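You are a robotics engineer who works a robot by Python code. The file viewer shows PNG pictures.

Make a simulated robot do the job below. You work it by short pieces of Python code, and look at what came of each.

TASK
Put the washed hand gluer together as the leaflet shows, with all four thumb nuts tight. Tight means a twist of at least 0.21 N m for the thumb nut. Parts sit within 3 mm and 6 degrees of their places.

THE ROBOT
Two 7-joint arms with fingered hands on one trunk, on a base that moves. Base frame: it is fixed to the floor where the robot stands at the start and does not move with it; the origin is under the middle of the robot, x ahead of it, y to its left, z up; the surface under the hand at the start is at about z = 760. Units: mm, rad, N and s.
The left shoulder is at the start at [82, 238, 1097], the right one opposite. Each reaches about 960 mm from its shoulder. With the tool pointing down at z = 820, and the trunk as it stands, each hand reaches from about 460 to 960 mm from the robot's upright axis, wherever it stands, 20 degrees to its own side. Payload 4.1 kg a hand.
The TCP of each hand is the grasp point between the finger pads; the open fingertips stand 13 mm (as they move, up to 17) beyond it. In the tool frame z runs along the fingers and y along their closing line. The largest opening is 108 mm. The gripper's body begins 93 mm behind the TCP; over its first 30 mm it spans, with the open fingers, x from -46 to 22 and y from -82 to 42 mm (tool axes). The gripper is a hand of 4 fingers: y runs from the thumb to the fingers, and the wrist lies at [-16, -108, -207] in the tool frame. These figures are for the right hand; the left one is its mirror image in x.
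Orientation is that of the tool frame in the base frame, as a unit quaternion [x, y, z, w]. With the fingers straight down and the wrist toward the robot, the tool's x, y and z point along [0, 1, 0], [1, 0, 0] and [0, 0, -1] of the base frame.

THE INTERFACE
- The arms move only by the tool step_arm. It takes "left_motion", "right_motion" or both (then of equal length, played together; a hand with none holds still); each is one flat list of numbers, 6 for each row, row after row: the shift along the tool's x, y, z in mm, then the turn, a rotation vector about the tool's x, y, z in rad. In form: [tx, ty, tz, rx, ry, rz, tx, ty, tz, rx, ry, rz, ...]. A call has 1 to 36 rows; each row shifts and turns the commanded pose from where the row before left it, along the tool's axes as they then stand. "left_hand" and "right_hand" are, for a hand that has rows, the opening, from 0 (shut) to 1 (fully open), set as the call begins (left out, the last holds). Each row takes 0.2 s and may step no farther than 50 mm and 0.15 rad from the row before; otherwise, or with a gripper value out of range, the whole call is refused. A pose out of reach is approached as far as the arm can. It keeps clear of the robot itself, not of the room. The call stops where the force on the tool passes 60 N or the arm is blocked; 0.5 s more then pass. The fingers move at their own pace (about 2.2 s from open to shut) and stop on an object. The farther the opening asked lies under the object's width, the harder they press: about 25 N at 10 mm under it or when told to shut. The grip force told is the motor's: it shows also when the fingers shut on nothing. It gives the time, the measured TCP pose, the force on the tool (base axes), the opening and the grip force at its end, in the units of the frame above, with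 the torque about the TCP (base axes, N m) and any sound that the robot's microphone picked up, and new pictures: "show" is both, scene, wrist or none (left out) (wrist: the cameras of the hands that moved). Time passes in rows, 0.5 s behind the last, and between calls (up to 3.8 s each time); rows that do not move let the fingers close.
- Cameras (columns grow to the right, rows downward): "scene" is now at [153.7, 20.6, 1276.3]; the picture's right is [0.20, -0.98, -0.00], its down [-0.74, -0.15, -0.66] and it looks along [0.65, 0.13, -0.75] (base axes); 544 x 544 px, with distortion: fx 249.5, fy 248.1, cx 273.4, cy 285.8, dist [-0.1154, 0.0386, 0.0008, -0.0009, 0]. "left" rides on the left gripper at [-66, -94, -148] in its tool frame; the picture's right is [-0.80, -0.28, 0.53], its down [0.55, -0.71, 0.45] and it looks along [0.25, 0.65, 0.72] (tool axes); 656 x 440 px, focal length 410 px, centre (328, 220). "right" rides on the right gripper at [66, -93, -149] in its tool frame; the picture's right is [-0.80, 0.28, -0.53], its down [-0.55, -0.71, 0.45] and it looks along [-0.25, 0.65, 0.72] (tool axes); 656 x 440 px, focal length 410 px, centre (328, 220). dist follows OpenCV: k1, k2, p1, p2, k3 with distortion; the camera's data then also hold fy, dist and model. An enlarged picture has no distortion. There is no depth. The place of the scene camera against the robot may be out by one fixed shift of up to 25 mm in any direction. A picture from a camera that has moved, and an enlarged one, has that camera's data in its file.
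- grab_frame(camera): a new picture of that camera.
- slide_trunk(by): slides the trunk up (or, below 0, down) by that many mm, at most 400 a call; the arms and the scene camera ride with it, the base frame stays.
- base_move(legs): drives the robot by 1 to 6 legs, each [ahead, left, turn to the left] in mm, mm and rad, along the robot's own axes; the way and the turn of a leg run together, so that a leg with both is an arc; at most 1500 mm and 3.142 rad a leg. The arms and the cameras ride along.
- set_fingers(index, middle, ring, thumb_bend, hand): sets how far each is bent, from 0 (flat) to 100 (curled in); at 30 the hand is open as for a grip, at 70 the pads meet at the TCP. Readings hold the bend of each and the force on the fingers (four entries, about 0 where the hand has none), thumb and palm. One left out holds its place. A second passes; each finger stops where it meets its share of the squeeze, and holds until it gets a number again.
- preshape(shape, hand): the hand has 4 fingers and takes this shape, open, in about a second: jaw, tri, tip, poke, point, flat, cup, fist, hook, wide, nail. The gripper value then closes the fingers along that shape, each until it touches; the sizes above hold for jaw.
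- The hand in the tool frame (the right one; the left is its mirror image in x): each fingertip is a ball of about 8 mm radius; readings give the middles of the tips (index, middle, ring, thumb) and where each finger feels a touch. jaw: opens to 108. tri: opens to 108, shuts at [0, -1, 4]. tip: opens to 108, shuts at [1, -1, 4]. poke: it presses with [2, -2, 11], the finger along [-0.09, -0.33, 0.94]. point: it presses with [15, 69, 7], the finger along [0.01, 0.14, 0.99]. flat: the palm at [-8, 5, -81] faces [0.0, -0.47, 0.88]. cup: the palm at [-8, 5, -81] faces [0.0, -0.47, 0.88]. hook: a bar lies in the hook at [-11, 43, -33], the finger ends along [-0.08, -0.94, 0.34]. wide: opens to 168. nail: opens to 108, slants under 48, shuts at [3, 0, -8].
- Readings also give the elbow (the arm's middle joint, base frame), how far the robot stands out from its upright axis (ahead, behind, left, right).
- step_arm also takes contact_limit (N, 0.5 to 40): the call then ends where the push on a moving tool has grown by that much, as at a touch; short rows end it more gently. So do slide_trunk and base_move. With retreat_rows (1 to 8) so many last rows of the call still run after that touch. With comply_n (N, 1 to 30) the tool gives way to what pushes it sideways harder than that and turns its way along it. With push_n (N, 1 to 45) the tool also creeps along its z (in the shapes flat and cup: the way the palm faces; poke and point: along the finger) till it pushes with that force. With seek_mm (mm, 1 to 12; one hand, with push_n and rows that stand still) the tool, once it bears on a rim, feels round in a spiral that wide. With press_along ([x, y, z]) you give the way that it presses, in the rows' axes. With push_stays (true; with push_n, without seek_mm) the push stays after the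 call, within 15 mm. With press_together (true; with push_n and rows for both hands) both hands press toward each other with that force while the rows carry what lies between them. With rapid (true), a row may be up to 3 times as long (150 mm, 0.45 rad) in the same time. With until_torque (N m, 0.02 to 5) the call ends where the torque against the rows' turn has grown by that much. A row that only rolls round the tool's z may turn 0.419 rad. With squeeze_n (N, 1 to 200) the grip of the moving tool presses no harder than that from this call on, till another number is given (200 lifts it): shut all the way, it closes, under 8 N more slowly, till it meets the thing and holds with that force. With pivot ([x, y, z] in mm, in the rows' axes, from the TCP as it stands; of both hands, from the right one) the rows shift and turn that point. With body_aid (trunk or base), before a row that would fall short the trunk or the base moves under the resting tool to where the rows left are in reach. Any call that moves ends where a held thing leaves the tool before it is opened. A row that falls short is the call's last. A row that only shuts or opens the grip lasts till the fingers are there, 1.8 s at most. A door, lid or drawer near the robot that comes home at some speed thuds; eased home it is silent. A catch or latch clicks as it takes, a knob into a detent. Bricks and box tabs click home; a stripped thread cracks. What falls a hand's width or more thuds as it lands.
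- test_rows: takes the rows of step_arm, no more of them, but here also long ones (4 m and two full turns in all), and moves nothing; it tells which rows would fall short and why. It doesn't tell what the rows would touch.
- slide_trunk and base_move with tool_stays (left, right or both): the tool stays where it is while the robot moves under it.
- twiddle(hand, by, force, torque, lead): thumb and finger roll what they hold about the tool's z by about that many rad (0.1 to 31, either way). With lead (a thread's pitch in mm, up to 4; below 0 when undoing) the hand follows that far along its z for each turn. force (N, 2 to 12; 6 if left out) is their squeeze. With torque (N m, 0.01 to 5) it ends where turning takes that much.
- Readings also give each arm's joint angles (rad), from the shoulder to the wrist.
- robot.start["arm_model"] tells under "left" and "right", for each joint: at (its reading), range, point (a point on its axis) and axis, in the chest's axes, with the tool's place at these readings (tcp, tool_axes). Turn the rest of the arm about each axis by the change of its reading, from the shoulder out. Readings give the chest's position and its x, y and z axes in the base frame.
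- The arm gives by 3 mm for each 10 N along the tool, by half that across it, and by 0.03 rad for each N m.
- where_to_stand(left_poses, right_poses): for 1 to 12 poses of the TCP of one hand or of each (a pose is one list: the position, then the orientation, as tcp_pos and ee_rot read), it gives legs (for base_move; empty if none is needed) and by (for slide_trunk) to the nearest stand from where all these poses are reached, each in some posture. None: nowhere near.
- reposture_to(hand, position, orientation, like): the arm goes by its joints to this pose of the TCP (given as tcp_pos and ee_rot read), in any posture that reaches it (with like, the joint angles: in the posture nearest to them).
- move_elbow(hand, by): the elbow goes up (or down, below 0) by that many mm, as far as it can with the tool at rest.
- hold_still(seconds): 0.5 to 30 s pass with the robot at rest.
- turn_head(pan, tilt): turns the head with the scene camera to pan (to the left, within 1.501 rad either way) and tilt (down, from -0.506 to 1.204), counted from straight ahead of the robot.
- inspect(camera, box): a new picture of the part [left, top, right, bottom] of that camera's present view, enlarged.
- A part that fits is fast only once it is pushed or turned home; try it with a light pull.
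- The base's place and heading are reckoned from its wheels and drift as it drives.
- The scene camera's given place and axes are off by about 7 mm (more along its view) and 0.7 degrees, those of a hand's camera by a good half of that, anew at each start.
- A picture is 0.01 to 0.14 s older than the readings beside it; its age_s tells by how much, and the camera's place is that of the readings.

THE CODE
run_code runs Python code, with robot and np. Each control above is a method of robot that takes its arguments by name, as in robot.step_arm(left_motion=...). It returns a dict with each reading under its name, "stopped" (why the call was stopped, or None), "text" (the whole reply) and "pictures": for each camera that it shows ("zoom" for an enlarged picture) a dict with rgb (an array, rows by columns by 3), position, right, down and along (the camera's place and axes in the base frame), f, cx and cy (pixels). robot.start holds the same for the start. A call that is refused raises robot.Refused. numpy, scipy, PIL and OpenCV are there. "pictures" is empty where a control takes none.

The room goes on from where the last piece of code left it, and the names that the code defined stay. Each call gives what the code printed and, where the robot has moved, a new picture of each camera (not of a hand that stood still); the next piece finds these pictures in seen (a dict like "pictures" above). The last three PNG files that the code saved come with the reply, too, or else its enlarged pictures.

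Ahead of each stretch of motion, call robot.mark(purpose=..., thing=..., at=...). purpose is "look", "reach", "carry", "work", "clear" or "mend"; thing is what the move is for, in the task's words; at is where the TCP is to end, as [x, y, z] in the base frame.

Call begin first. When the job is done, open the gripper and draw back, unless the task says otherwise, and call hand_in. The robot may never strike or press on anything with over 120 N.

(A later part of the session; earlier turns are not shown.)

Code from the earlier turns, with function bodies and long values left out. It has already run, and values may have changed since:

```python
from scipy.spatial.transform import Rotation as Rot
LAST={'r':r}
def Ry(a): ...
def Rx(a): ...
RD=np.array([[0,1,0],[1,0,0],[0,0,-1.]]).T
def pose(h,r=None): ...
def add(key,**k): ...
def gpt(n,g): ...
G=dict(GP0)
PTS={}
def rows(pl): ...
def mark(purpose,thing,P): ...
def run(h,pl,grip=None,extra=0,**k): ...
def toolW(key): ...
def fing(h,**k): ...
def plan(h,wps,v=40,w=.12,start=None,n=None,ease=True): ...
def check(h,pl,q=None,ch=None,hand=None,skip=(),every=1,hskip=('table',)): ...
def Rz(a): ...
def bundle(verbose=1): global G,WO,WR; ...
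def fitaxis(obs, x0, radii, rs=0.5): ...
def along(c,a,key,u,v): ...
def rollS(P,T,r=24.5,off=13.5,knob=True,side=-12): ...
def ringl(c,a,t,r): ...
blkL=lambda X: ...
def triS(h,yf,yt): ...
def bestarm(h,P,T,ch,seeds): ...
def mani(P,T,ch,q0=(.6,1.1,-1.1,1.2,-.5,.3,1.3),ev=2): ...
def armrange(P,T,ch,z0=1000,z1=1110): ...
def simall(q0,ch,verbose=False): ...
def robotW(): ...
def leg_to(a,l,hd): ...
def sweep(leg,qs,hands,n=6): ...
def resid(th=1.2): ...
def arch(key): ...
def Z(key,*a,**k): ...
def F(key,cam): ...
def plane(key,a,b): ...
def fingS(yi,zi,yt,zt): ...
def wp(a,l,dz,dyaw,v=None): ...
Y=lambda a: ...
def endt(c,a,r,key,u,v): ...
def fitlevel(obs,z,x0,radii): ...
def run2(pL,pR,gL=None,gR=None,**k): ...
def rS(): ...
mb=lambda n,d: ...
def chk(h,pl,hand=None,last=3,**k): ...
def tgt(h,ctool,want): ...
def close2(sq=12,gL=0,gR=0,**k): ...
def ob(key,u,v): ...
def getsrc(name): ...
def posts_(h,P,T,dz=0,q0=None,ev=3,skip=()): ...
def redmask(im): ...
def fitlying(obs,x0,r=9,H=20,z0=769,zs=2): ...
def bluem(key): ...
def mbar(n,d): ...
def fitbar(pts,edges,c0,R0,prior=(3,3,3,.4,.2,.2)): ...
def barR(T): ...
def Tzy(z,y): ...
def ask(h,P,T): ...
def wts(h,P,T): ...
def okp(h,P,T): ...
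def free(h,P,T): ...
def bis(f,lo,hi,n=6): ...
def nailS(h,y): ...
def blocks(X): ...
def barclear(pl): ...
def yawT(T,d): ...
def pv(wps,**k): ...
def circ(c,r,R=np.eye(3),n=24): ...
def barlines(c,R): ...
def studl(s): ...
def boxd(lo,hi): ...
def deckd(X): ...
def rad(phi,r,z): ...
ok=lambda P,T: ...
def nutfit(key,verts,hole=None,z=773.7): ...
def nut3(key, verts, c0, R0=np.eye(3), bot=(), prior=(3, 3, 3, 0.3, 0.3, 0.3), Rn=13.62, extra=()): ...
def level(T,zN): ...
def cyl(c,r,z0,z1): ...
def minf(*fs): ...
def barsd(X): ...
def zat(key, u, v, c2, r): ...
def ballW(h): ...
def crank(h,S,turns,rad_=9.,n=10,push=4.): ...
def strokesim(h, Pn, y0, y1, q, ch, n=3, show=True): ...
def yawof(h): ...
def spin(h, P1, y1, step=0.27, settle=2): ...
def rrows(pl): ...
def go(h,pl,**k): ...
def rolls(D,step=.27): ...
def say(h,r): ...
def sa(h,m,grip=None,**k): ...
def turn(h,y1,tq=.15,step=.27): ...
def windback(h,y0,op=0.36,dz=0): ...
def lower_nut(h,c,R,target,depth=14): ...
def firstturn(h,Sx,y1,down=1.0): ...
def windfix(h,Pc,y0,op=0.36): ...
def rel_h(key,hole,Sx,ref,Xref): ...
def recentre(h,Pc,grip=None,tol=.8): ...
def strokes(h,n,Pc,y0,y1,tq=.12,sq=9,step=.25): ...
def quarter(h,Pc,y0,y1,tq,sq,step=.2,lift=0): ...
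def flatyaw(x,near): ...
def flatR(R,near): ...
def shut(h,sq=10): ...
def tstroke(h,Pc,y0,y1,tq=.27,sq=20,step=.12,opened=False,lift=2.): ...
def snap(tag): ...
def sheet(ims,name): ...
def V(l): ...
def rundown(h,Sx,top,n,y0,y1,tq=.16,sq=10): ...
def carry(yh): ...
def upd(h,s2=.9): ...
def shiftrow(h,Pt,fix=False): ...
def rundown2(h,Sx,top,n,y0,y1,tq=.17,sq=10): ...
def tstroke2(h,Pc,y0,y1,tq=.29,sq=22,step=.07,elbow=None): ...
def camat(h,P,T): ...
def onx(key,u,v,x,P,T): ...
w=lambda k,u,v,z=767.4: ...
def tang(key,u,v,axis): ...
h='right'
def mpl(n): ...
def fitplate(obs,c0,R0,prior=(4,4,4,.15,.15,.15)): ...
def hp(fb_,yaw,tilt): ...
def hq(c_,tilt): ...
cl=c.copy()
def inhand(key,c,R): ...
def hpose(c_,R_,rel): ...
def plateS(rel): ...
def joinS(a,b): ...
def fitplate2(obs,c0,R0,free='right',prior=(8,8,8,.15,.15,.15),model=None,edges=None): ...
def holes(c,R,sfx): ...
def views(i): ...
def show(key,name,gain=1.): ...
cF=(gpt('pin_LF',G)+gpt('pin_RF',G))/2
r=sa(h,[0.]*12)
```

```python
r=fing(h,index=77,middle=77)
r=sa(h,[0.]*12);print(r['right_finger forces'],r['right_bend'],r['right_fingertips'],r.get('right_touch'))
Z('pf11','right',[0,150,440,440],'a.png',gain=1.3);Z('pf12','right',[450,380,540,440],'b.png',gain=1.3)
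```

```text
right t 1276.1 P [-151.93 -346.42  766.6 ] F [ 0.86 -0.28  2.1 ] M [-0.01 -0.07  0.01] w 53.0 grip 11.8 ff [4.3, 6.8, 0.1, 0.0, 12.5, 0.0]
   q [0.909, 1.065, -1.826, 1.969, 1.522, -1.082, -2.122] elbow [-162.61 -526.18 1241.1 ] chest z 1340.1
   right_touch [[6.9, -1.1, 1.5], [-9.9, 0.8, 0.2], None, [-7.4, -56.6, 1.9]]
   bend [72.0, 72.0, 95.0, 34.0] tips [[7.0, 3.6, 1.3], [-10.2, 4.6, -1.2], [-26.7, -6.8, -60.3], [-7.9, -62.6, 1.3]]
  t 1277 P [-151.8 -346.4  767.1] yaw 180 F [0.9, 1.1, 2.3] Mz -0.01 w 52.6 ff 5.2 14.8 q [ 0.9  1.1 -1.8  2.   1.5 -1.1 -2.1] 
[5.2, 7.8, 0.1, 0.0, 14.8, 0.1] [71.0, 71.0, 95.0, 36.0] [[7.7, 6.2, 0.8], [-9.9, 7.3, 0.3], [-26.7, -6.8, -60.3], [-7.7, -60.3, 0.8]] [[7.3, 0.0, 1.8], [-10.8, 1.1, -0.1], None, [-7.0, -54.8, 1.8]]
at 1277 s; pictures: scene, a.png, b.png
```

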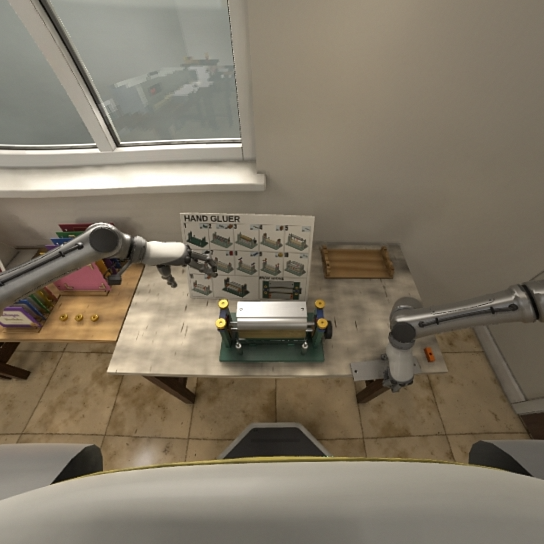

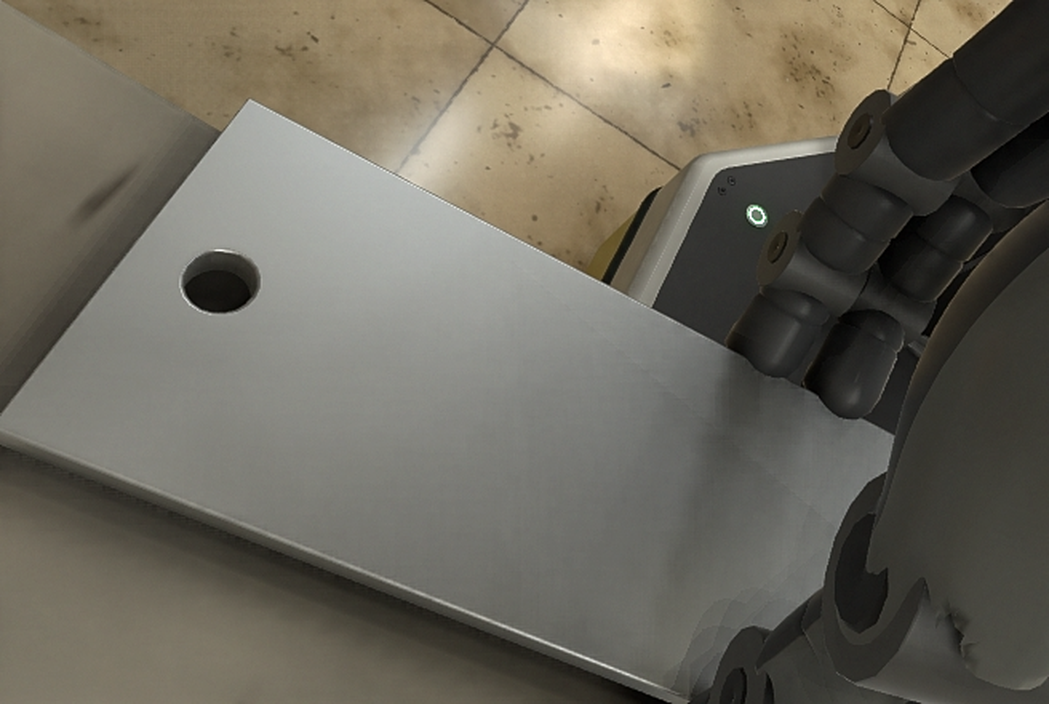

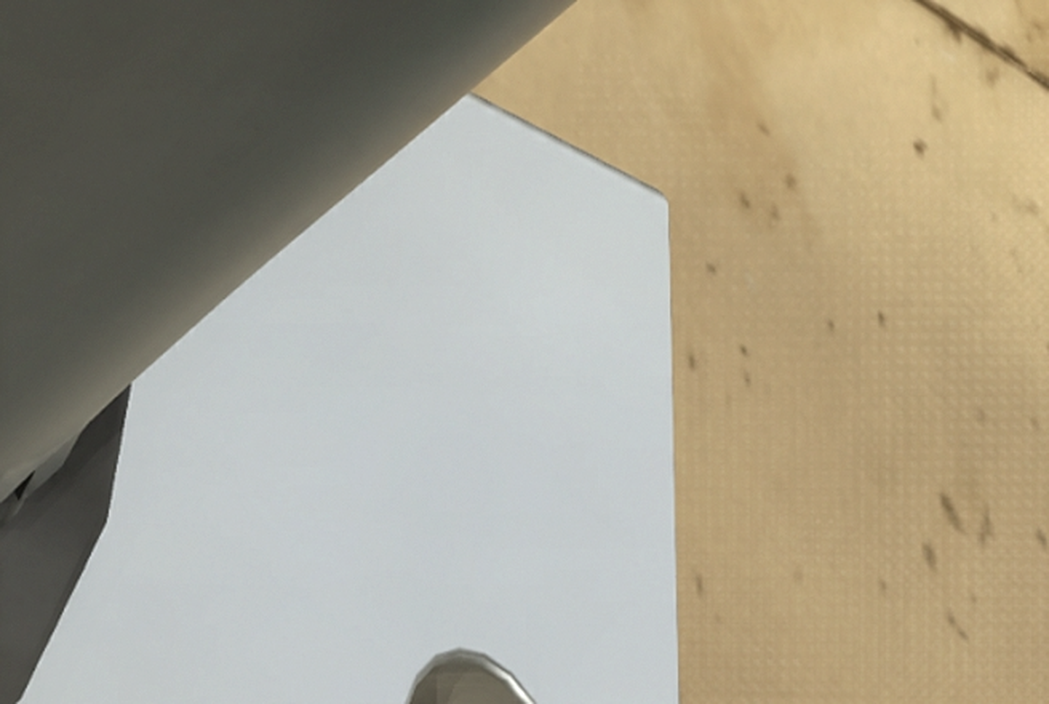

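```python
o=[('pf11','hL',220,282),('pf12','fR',668,197),('pf12','far',468,93),('pf11','fL',250,98),('pf11','left',2,412),('pf11','far',725,346),('pf11','far',893,436),('pf11','near',2,429),('pf11','near',688,698),('pf12','right',679,700)]
c,R=fitplate(o,np.array([-124,-342,767.4]),Rz(np.radians(184)),prior=(8,8,3,.015,.015,.1));rel=inhand('pf11',c,R)
o=[('pg17','hL',200,281),('pg17','fL',227,99),('pg17','left',2,383),('pg17','far',715,341),('pg17','far',893,431),('pg17','near',2,441),('pg17','near',690,698)]
c_,R_=fitplate(o,cl,Rz(np.radians(4.7)),prior=(8,8,3,.015,.015,.1));Pq,Tq=toolW('pg17');print([(R_.T@(Pq+Tq@np.array(t)-c_)).round(1).tolist() for t in [[8.1,6.0,4.2],[-12.8,6.7,2.9],[-7.5,-60.5,1.3]]])
```

```text
centre [-125.01 -341.17  766.56] rot(a,l,z) [   0.22    0.74 -176.22] sd [0.14 0.19 0.45] [0.22 0.56 0.1 ] res [ 0.2  0.   0.   0.1 -0.1 -0.1  0.2 -0.  -0.2 -0.1]
   holes(bottom) [-118.7 -436.9  758.5] [-131.3 -245.3  760.1]
  tips in plate [[33.9, 10.9, -0.9], [33.7, -6.7, -0.6], [-33.5, 0.4, 2.1]] hand in plate [ 0.3  2.6 -4.2]
centre [ -49.97 -333.41  774.1 ] rot(a,l,z) [-0.76 -0.08  4.67] sd [0.3  0.23 0.85] [0.42 0.73 0.19] res [ 0.   0.1 -0.1 -0.1  0.  -0.1  0.1]
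   holes(bottom) [ -57.8 -237.8  765.5] [ -42.1 -429.2  768.1]
[[33.5, 8.6, -4.3], [32.4, -12.3, -3.4], [-34.0, -1.1, 0.1]]
at 1277 s; pictures: none, as the robot has not moved
```

```python
mark('mend','grey plate',pose(h)[0])
r=fing(h,index=65,middle=65,thumb_bend=28)
r=sa(h,[0,0,1.5,0,0,0.],squeeze_n=42);print(r['right_finger forces'],r.get('right_touch'),r['right_fingertips'])
mark('reach','grey plate',pose(h)[0])
r=fing(h,index=71,middle=71,thumb_bend=46)
Z('pf13','right',[0,150,440,440],'a.png',gain=1.3);Z('pf14','right',[450,380,540,440],'b.png',gain=1.3)
```

```text
right t 1277.9 P [-150.93 -346.87  766.6 ] F [ 0.21 -0.75  0.  ] M [-0.02 -0.    0.02] w 65.0 grip 0.0 ff [0.0, 0.1, 0.1, 0.1, 0.1, 0.0]
   q [0.909, 1.065, -1.826, 1.967, 1.525, -1.084, -2.124] elbow [-166.38 -530.4  1239.7 ] chest z 1340.0
   bend [66.0, 66.0, 95.0, 33.0] tips [[6.8, 14.4, 4.1], [-10.4, 15.1, 2.9], [-26.7, -6.8, -60.3], [-8.0, -64.4, 0.6]]
  t 1279 P [-152.2 -345.5  764.7] yaw 180 F [1.0, 1.2, 3.5] Mz 0.06 w 62.0 ff 0.1 4.2 q [ 0.9  1.1 -1.8  2.   1.5 -1.1 -2.1] 
[0.1, 0.1, 0.0, 0.0, 4.2, 0.0] [None, None, None, [-6.3, -60.0, 5.6]] [[8.3, 13.4, 4.7], [-9.5, 15.2, 4.8], [-26.7, -6.8, -60.3], [-6.5, -61.0, 1.1]]
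right t 1280.3 P [-152.06 -347.68  767.3 ] F [ 0.65 -0.51  5.6 ] M [ 0.03 -0.19  0.03] w 52.7 grip 17.9 ff [8.7, 7.9, 0.1, 0.0, 20.2, 0.0]
   q [0.908, 1.066, -1.826, 1.969, 1.517, -1.079, -2.122] elbow [-166.38 -530.4  1238.6 ] chest z 1340.1
   right_touch [[9.6, 4.0, 5.0], [-10.0, 4.6, 5.2], None, [-5.4, -51.9, 1.7]]
   bend [68.0, 67.0, 95.0, 38.0] tips [[9.0, 9.9, 5.9], [-10.0, 10.1, 4.5], [-26.7, -6.8, -60.3], [-6.7, -57.0, 1.7]]
at 1280 s; pictures: scene, a.png, b.png
```

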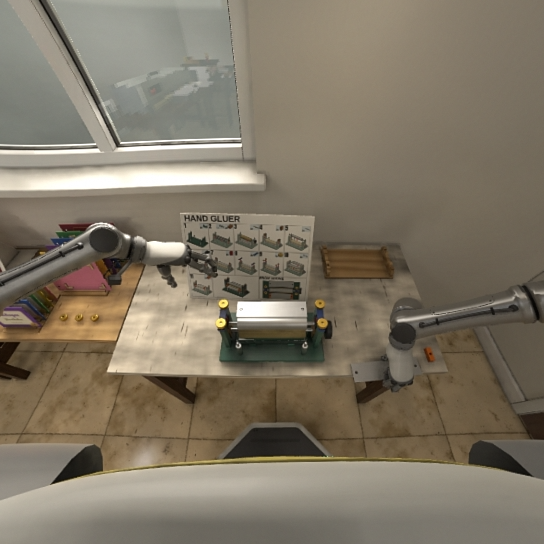

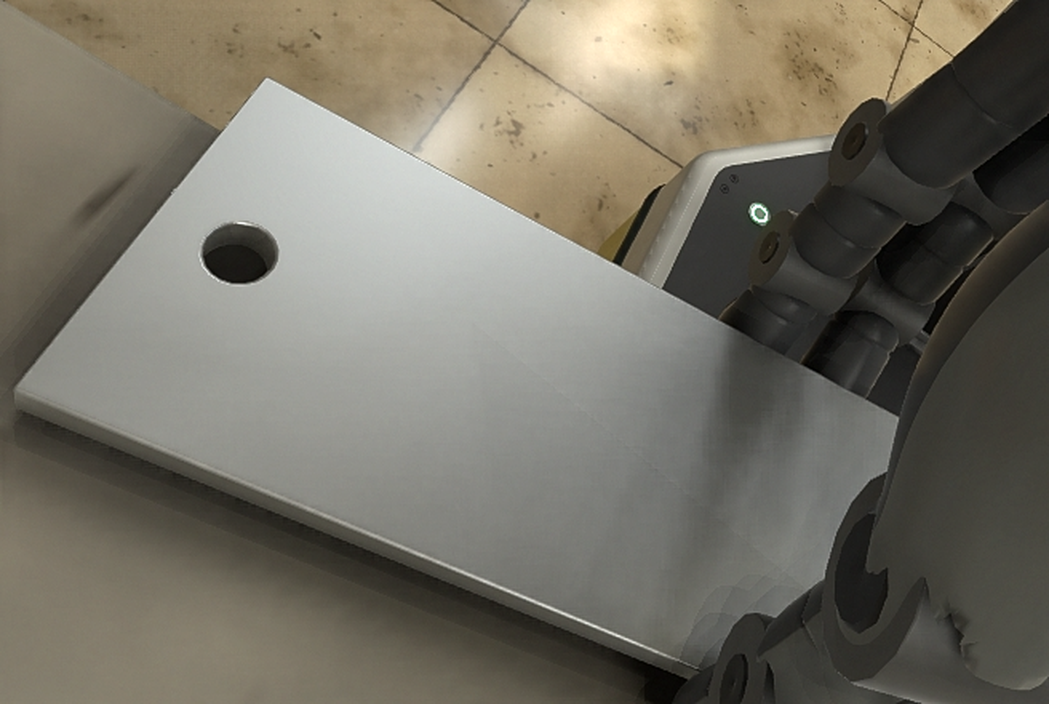

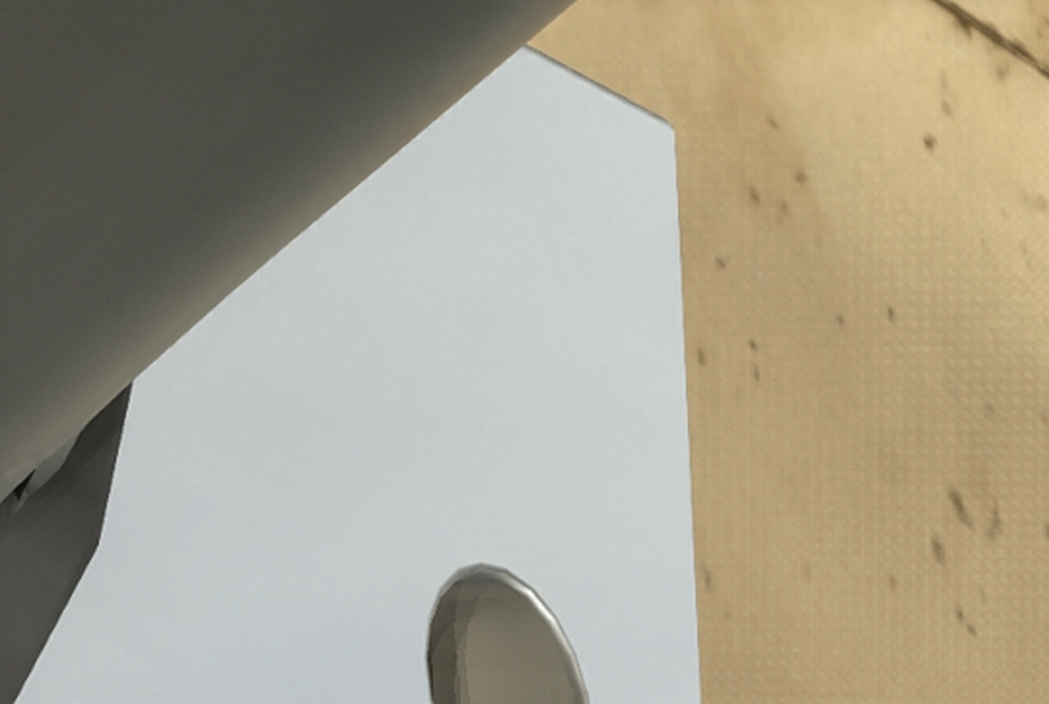

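```python
o=[('pf13','hL',239,252),('pf14','fR',673,127),('pf14','far',524,44),('pf13','fL',267,78),('pf13','nL',16,388),('pf13','far',715,319),('pf13','far',897,418),('pf13','near',695,665),('pf14','right',701,700)]
c,R=fitplate(o,np.array([-126,-342,767.4]),Rz(np.radians(184)),prior=(8,8,3,.015,.015,.1));rel=inhand('pf13',c,R)
P,T=pose(h);mark('carry','grey plate',P+[0,0,11])
r=sa(h,rows([(P+[0,0,z],T) for z in(0,1.5,4,7.5,11)])+[0.]*12);print(r['right_finger forces'],r.get('right_touch'),r['right_fingertips'],r['right_moment'])
Z('pf15','right',[0,150,440,440],'a.png',gain=1.3);Z('pf16','right',[450,380,540,440],'b.png',gain=1.3)
```

```text
centre [-130.22 -342.89  767.43] rot(a,l,z) [   2.78    1.21 -176.58] sd [0.14 0.19 0.44] [0.22 0.51 0.11] res [ 0.2  0.1  0.   0.1  0.3  0.   0.2 -0.4 -0.2]
   holes(bottom) [-124.3 -438.6  758.9] [-135.7 -247.   761.4]
  tips in plate [[33.5, 12.2, -6.1], [32.5, -6.8, -4.8], [-34.2, 0.9, -0.7]] hand in plate [ 0.6  1.1 -3.8]
  t 1282 P [-151.7 -347.2  775.5] yaw 180 F [0.6, 0.4, -2.9] Mz -0.06 w 52.7 ff 8.5 15.5 q [ 0.9  1.1 -1.8  2.   1.5 -1.1 -2.1] 
[8.5, 7.0, 0.0, 0.0, 15.5, 0.1] [[8.5, 4.7, 5.8], [-10.3, 5.0, 5.1], None, [-5.9, -50.8, 0.5]] [[9.0, 9.9, 5.9], [-9.7, 10.8, 5.4], [-26.7, -6.8, -60.3], [-6.7, -57.0, 1.7]] [-0.05, 0.05, -0.06]
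at 1282 s; pictures: scene, right, a.png, b.png
```

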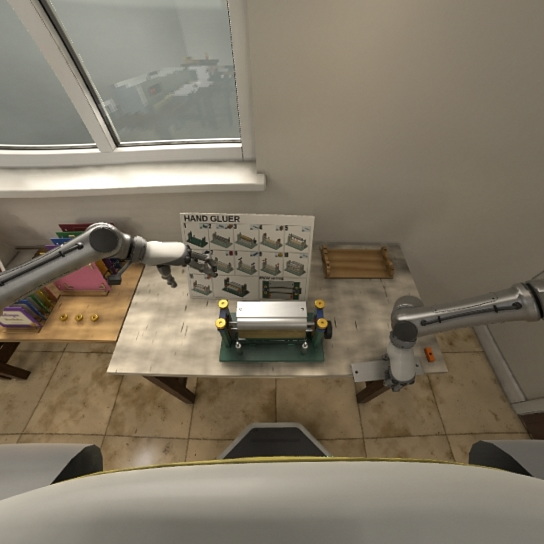

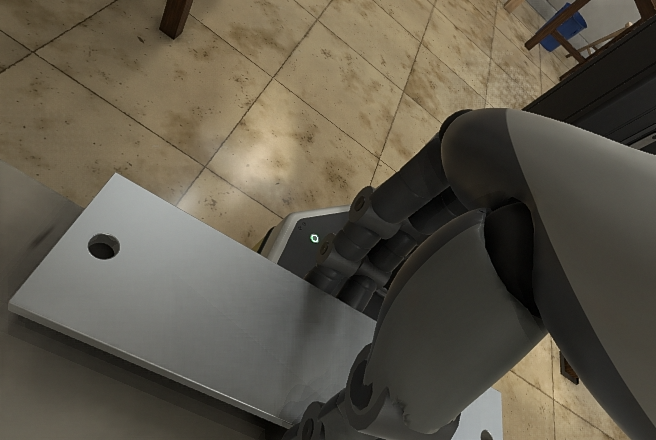

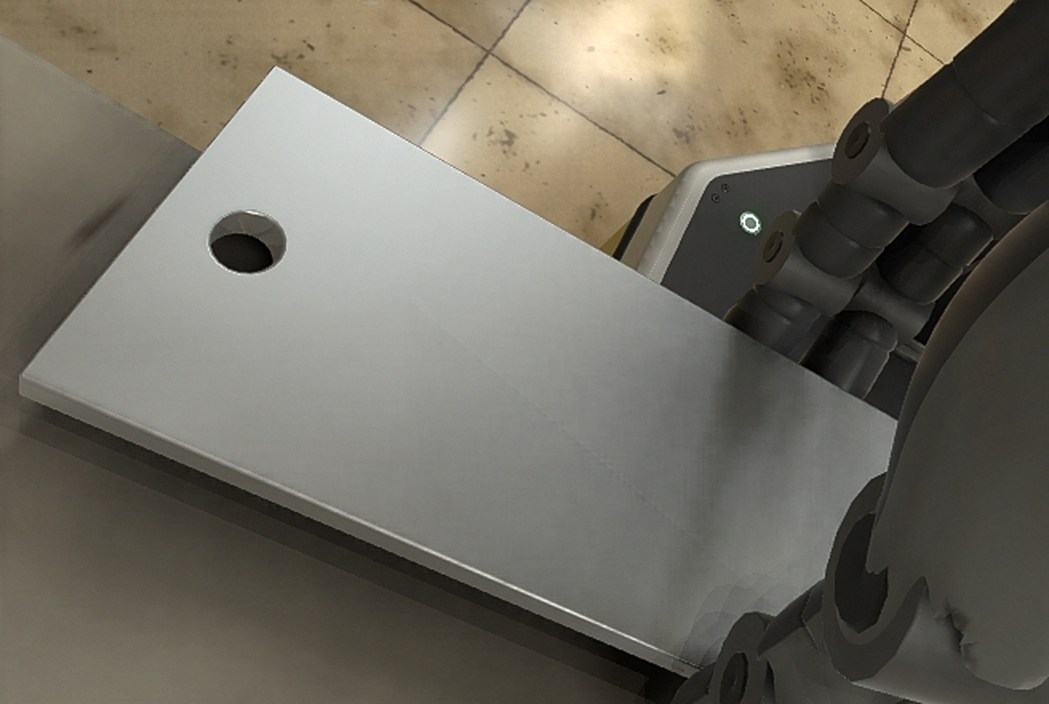

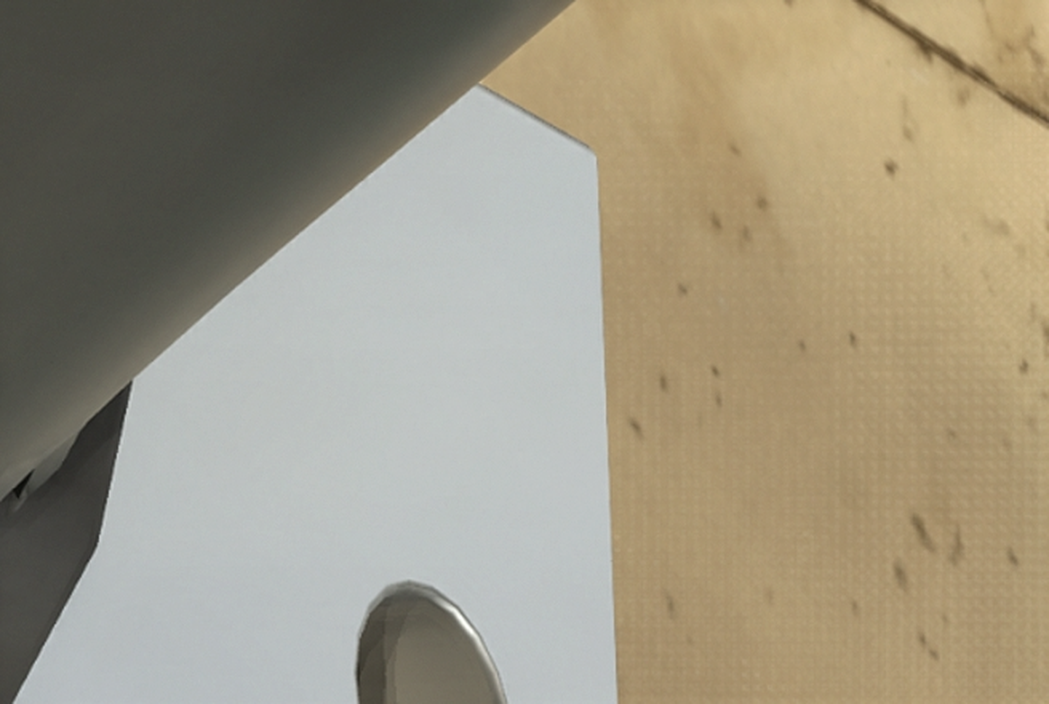

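```python
o=[('pf15','hL',248,241),('pf16','fR',596,153),('pf16','far',480,83),('pf15','fL',276,66),('pf15','nL',20,375),('pf15','far',720,320),('pf15','far',895,421),('pf15','near',695,662),('pf16','right',619,700)]
c,R=fitplate(o,np.array([-128,-342,777.]),Rz(np.radians(184)),prior=(8,8,5,.1,.1,.1));rel=inhand('pf15',c,R)
Pt,Tt=toolW('pf15');HS=joinS(triS(h,10,-50),plateS(rel))
def RF_(tau,pitch=0,yaw=0):return Rz(G['gyaw']+np.pi+np.radians(yaw))@Rx(np.radians(pitch))@Ry(np.radians(tau))
nF=-Rz(G['gyaw'])[:,0]
def atF(d,z,tau,**k):
    R_=RF_(tau,**k);return hpose(cF+nF*d+[0,0,z]+R_[:,2]*7.3,R_,rel)
wp_=[hpose(c+[10,0,40],R,rel)+(18,),hpose([-108,-315,915],RF_(4,yaw=2),rel)+(34,),hpose([-100,-220,952],RF_(7),rel)+(34,),hpose([-96,-50,952],RF_(10),rel)+(34,),atF(16,62,13)+(22,),atF(7,9,14)+(12,)]
pl=plan(h,wp_,w=.05,start=(Pt,Tt))
Q=check(h,pl,hand=HS,every=2)
```

```text
centre [-131.01 -340.57  776.29] rot(a,l,z) [   4.79   -2.29 -176.69] sd [0.17 0.2  0.54] [0.23 0.63 0.14] res [ 0.2  0.2 -0.1  0.1  0.3  0.   0.2 -0.4  0.1]
   holes(bottom) [-125.3 -436.6  771.6] [-135.9 -244.9  766.4]
  tips in plate [[33.6, 12.6, -5.9], [33.3, -6.1, -4.8], [-34.2, 1.3, -2.2]] hand in plate [-1.7 -0.7 -3.7]
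0 [-154. -346.  775.] [ 0.92  1.08 -1.82  1.99  1.53 -1.09 -2.12] lim4 0.52 el [-166. -534. 1246.] (152, 'wrist', 'nuts') (73, 'plate', 'knob') 
2 [-148. -346.  797.] [ 0.96  1.11 -1.81  2.03  1.57 -1.13 -2.12] lim4 0.49 el [-165. -538. 1261.] (162, 'wrist', 'nuts') (67, 'plate', 'knob') 
4 [-140. -345.  838.] [ 1.02  1.17 -1.78  2.11  1.62 -1.16 -2.11] lim4 0.41 el [-168. -547. 1290.] (187, 'wrist', 'nuts') (60, 'plate', 'knob') 
6 [-133. -328.  901.] [ 1.11  1.25 -1.73  2.23  1.71 -1.21 -2.05] lim4 0.29 el [-172. -555. 1328.] (222, 'wrist', 'nuts') (66, 'plate', 'knob') 
8 [-126. -277.  939.] [ 1.18  1.21 -1.68  2.32  1.75 -1.22 -1.89] lim4 0.19 el [-152. -541. 1340.] (226, 'wrist', 'nuts') (40, 'plate', 'nuts') 
10 [-123. -213.  949.] [ 1.22  1.08 -1.65  2.35  1.73 -1.19 -1.7 ] lim4 0.16 el [-115. -507. 1328.] (212, 'wrist', 'nuts') (31, 'plate', 'nuts') 
12 [-121. -147.  949.] [ 1.24  0.91 -1.63  2.33  1.7  -1.18 -1.54] lim4 0.19 el [ -78. -459. 1309.] (203, 'wrist', 'nuts') (29, 'thumb', 'nuts') 
14 [-120.  -81.  949.] [ 1.27  0.74 -1.61  2.27  1.68 -1.17 -1.41] lim4 0.24 el [ -48. -402. 1292.] (206, 'wrist', 'nuts') (31, 'plate', 'nuts') 
16 [-117.  -33.  944.] [ 1.29  0.61 -1.6   2.2   1.65 -1.17 -1.34] lim4 0.31 el [ -32. -357. 1280.] (215, 'wrist', 'nuts') (28, 'plate', 'nuts') 
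18 [-113.    2.  922.] [ 1.27  0.51 -1.62  2.12  1.59 -1.15 -1.31] lim4 0.39 el [ -27. -321. 1262.] (211, 'wrist', 'nuts') (21, 'plate', 'nuts') 
20 [-109.    4.  899.] [ 1.24  0.49 -1.65  2.07  1.54 -1.14 -1.32] lim4 0.44 el [ -30. -317. 1247.] (192, 'wrist', 'nuts') (18, 'plate', 'bars') 
22 [-105.    4.  876.] [ 1.21  0.47 -1.68  2.03  1.5  -1.12 -1.35] lim4 0.49 el [ -34. -314. 1234.] (173, 'wrist', 'nuts') (20, 'plate', 'posts') 
24 [-103.    4.  863.] [ 1.2   0.46 -1.69  2.    1.49 -1.11 -1.36] lim4 0.51 el [ -36. -312. 1226.] (162, 'wrist', 'nuts') (14, 'plate', 'posts')
at 1282 s; pictures: none, as the robot has not moved
```

```python
wp_[-1]=atF(7,12,14)+(12,)
pl=plan(h,wp_,w=.05,start=(Pt,Tt))
mark('carry','grey plate',pl[-1][0])
r=run(h,pl);print(r['right_fingertips'])
def viewsF(i):
    Z('w%dr'%i,'right',[0,120,440,440]);Z('w%dr2'%i,'right',[450,380,540,440]);Z('w%dl2'%i,'left',[405,60,545,215])
    Z('w%ds'%i,'scene',[216,305,272,361],'a.png',gain=1.);Z('w%ds2'%i,'scene',[274,305,330,361],'b.png',gain=1.1);Z('w%dl'%i,'left',[500,50,656,215],'c.png',gain=1.8)
viewsF(1)
```

```text
right t 1287.5 P [-102.49    4.12  867.1 ] F [ 0.93  0.13 -2.7 ] M [-0.03  0.03  0.02] w 52.5 grip 15.6 ff [8.5, 7.1, 0.0, 0.0, 15.1, 0.0]
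   q [1.213, 0.461, -1.698, 2.018, 1.487, -1.114, -1.346] elbow [ -33.85 -308.04 1226.5 ] chest z 1338.9
   right_touch [[7.8, 4.1, 5.0], [-10.2, 5.8, 5.0], None, [-5.6, -51.2, 0.3]]
   err [0.53 0.07 1.14] rot deg [-0.25 -0.01  0.09]
    ["right joints allow a turn about the tool's z of: [3.316, -3.142]"]
[[9.0, 9.9, 5.9], [-9.7, 10.8, 5.4], [-26.7, -6.8, -60.3], [-7.4, -56.7, 1.8]]
at 1288 s; pictures: scene, right, a.png, b.png, c.png
```

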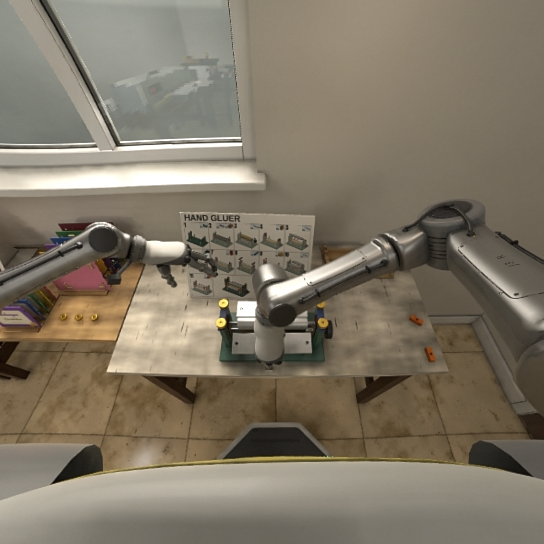

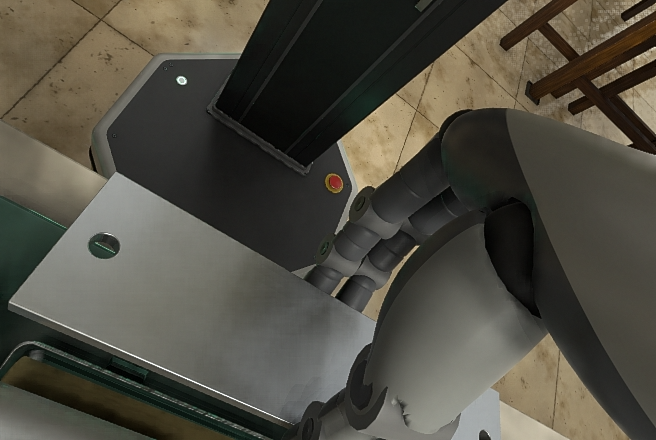

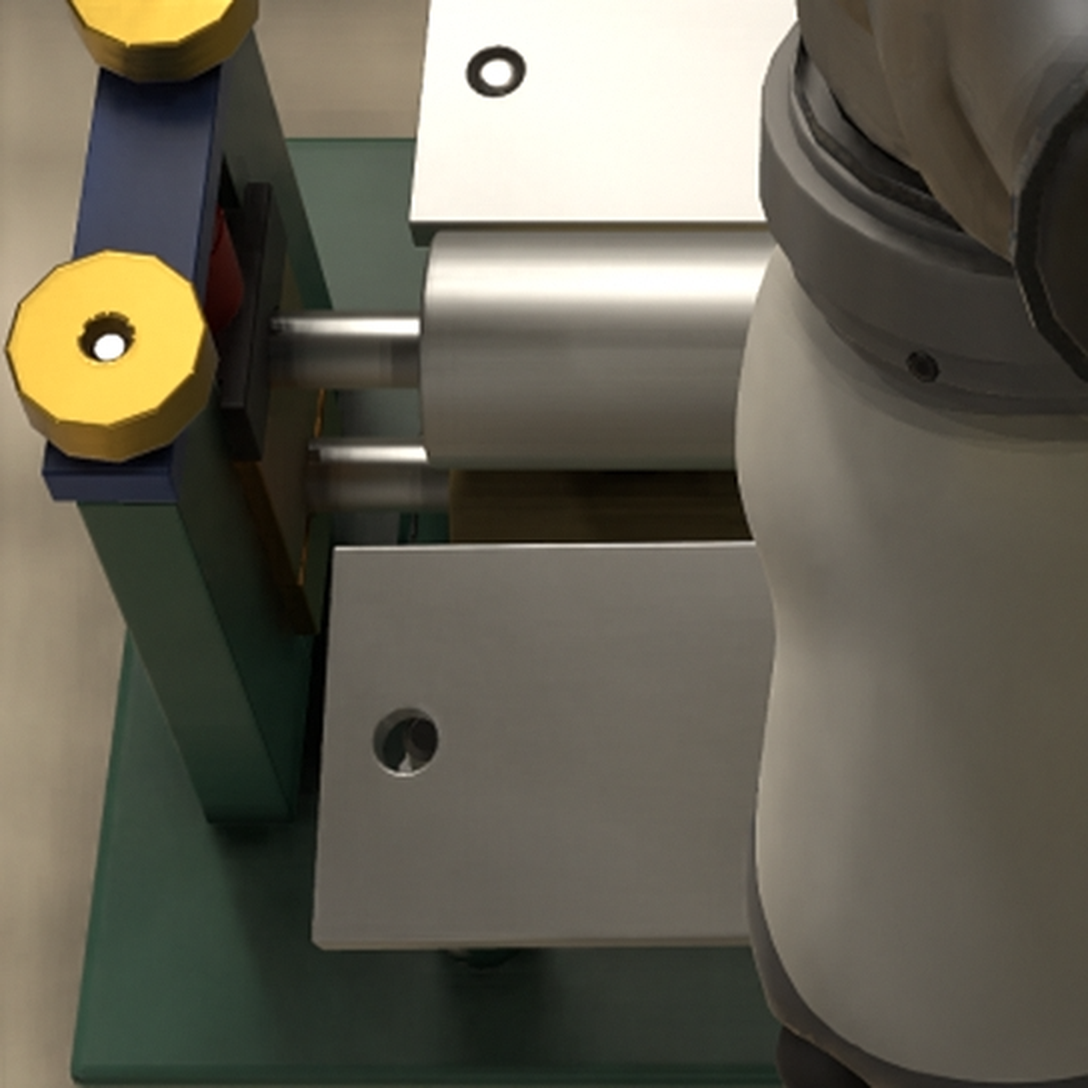

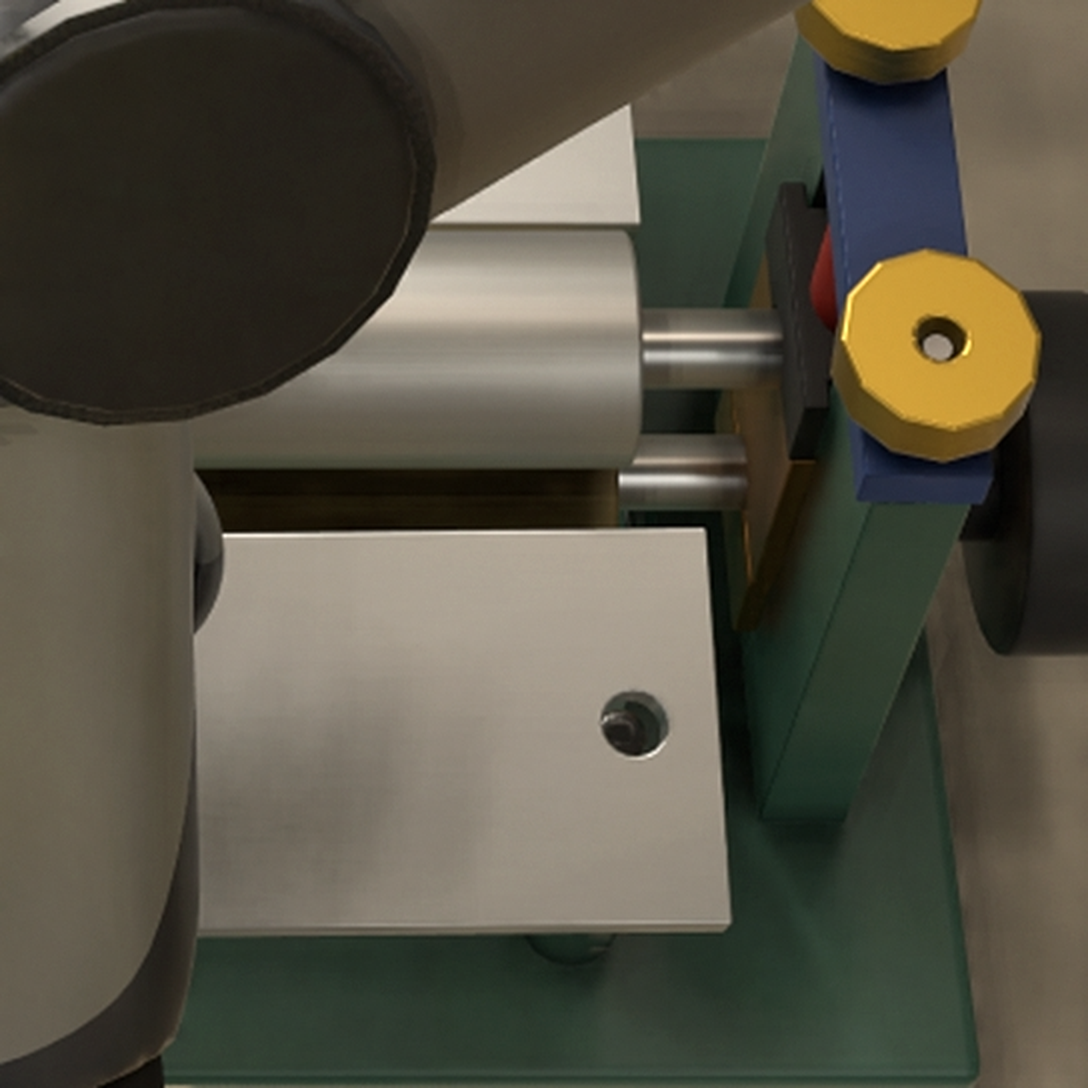

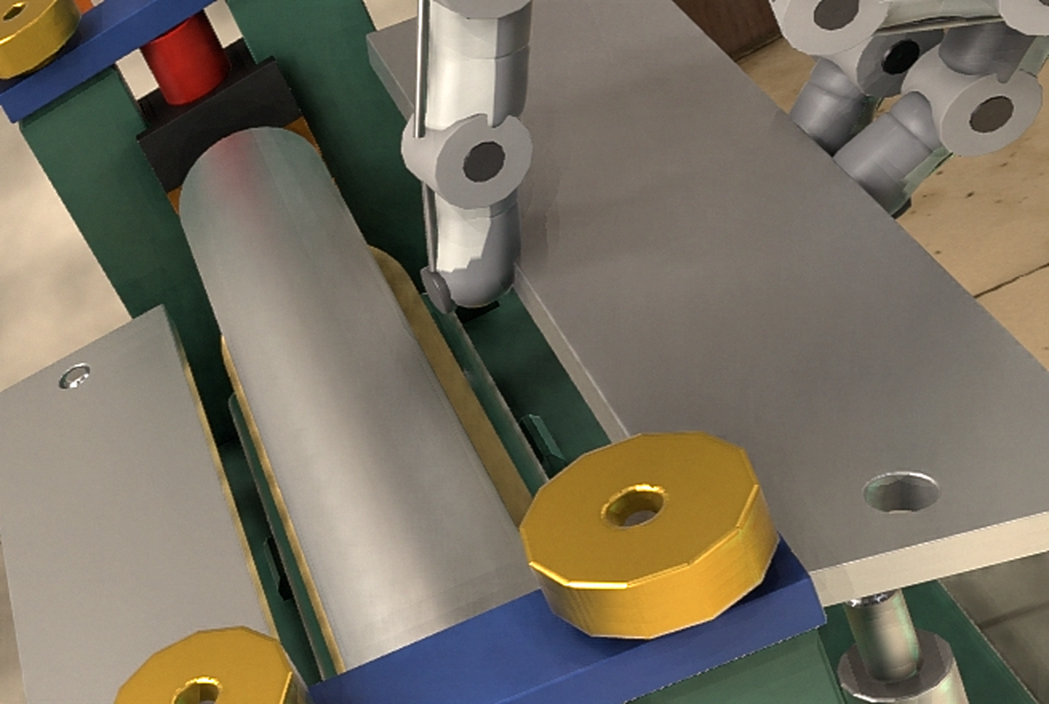

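```python
add('pr5',nutLF=(578,478));add('ro1',nutLF=(852,502));add('pr2',nutLF=(931,189));add('pr4',nutLF=(234,570))
add('w1l',nutLF=(635,506),pin_RB=(74,375));add('w1s',nutLF=(107,337),stud_LF=(109,346),pin_LB=(496,71));add('w1s2',stud_RF=(937,346))
bundle(0);print(PTS['nutLF'])
cF=(gpt('pin_LF',G)+gpt('pin_RF',G))/2
show('w1r','a.png',1.2);show('w1r2','b.png',1.3)
```

```text
[-41.83 142.7  921.98]
at 1288 s; pictures: a.png, b.png
```

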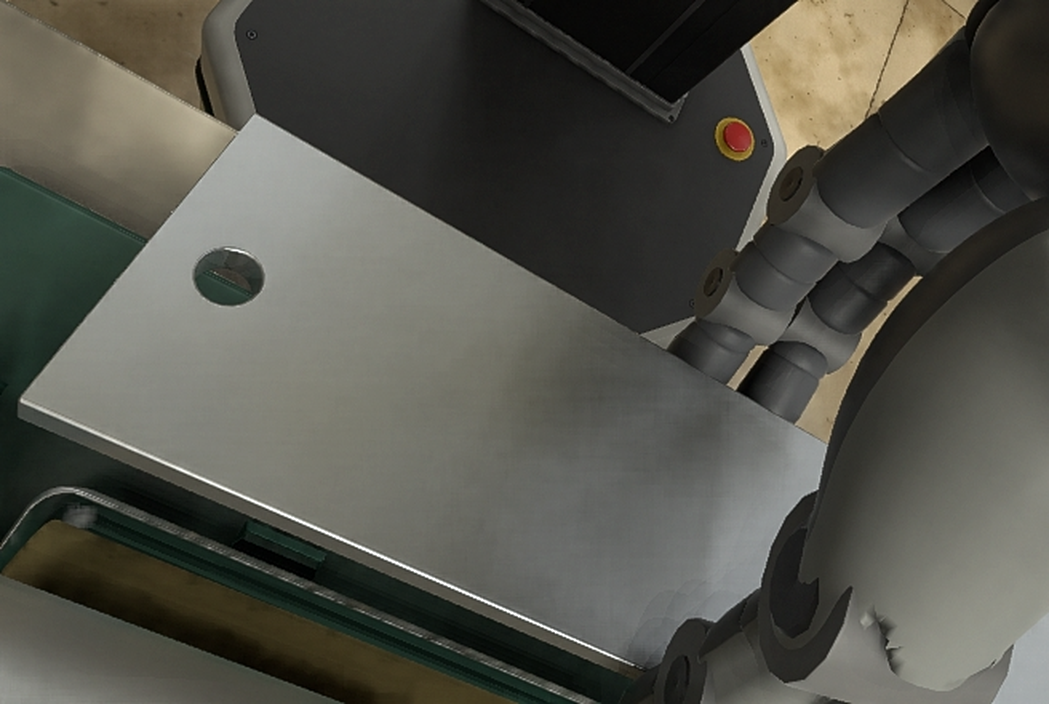

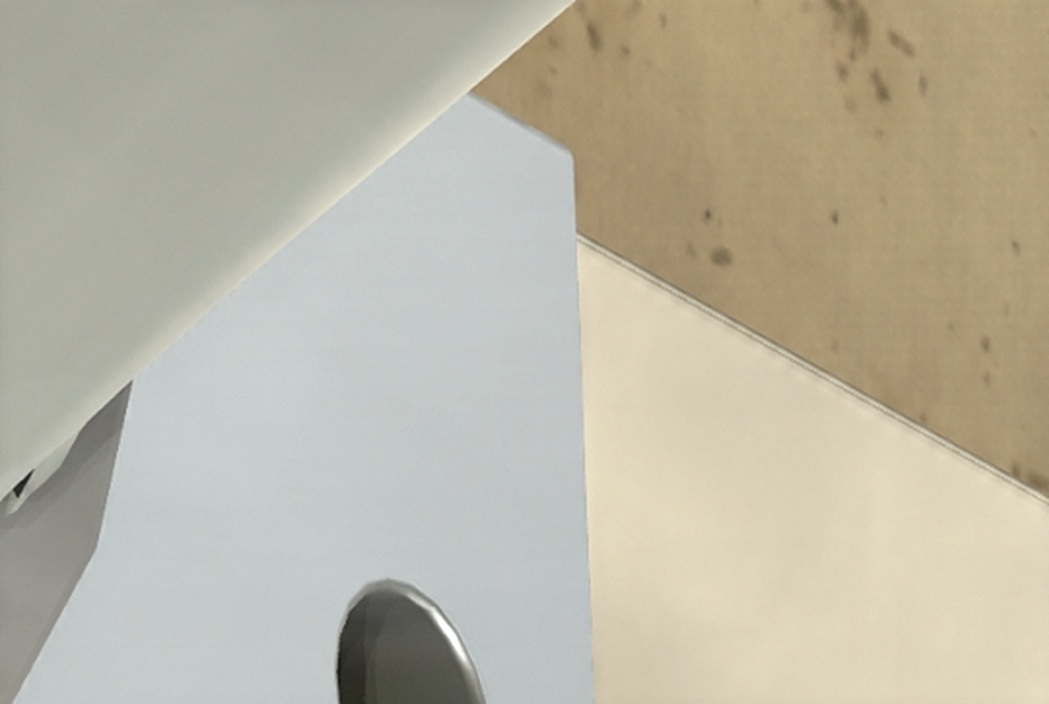

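```python
oR=[('r','hL',229,276),('r','fL',256,113),('r','nL',19,398),('r','far',660,347),('r','far',827,443),('r','near',640,669),('r2','fR',573,155),('r2','right',595,700)]
o=[('w1s','hR',406,741),('w1s','nR',333,547),('w1s','fR',313,939),('w1s2','hL',635,724),('w1s2','nL',705,529),('w1s2','fL',731,924),
('w1l','hR',902,491),('w1l','nL',367,34),('w1l','near',515,265),('w1l','near',628,436),('w1l','far',790,115),('w1l','far',1045,368),('w1l','right',810,573),('w1l','right',1045,513),('w1l','right_b',1045,553)]+[('w1'+k,n,u,v) for k,n,u,v in oR]
c,R,Pt,Tt=fitplate2(o,cF+[-8,0,19],RF_(14))
def holesF(c,R):
    print('  hole world-right',(c+R@mpl('hL_b')-gpt('pin_RF',G)).round(2),' world-left',(c+R@mpl('hR_b')-gpt('pin_LF',G)).round(2),'rel rot',np.degrees(Rot.from_matrix(RF_(0).T@R).as_rotvec()).round(2))
holesF(c,R);rel=(Tt.T@(c-Pt),Tt.T@R)
print([(R.T@(Pt+Tt@np.array(t)-c)).round(1).tolist() for t in LAST['r'][h+'_fingertips']],np.degrees(Rot.from_matrix(R.T@Tt@RD.T).as_rotvec()).round(1))
for n,u,v,x in[('IP',484,161,-17),('ball',476,268,-7.4),('nail0',425,270,-7.4),('nail1',448,312,-7.4)]:
    X=onx('w1l',u,v,x,Pt,Tt);print(n,X,(R.T@(Pt+Tt@X-c)).round(1))
```

```text
centre [-79.74   8.85 870.67] rot(a,l,z) [-20.65   2.12 178.55] sd [0.08 0.1  0.15] [0.08 0.32 0.05] 
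  nuis [ 0.2  1.4 -1.2] [-0.33  0.02  0.14] res [ 0.1  0.2  0.5  0.2  0.2  0.3  0.3  0.3  0.2 -0.1 -0.2  0.  -0.   0.1 -0.4  0.2  0.1  0.2  0.1 -0.1 -0.   0.1 -0.1]
  hole world-right [-6.04  0.51 13.46]  world-left [-6.59  0.56  9.07] rel rot [ 1.29 13.2   0.31]
[[33.7, 12.5, -6.4], [33.4, -6.2, -5.0], [14.7, -19.1, 61.3], [-33.8, 0.7, -1.7]] [-2.5 -0.1 -3.7]
IP [-17.  -54.4 -24.9] [-32.1  -7.9  25.4]
ball [ -7.4 -56.5   2.5] [-33.6   0.7  -2.4]
nail0 [ -7.4 -65.7  -0.3] [-42.8   1.4   0.3]
nail1 [ -7.4 -62.6  10.6] [-39.7   0.7 -10.5]
at 1288 s; pictures: none, as the robot has not moved
```

```python
pl=plan(h,[atF(3.5,6.5,13.8)+(3.5,),atF(1.3,2.6,14)+(2.5,)],w=.025,start=(Pt,Tt))
mark('carry','grey plate',pl[-1][0])
r=run(h,pl,contact_limit=4.);print(r['right_fingertips'])
viewsF(2)
```

```text
right t 1288.9 P [-97.05   3.53 856.5 ] F [-0.31 -0.19 -2.5 ] M [-0.03  0.09 -0.01] w 52.5 grip 15.1 ff [8.6, 7.1, 0.1, 0.0, 15.0, 0.0]
   q [1.194, 0.469, -1.707, 2.009, 1.452, -1.089, -1.367] elbow [ -37.22 -314.76 1221.1 ] chest z 1338.9
   right_touch [[7.7, 3.7, 5.4], [-10.0, 6.5, 5.5], None, [-6.6, -51.0, 0.4]]
   err [ 0.37 -0.42  0.24] rot deg [ 0.45 -0.21  0.1 ]
    ["right joints allow a turn about the tool's z of: [3.142, -2.967]"]
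[[9.0, 9.9, 5.9], [-9.7, 10.8, 5.4], [-26.7, -6.8, -60.3], [-7.4, -56.7, 1.8]]
at 1289 s; pictures: scene, right, a.png, b.png, c.png
```

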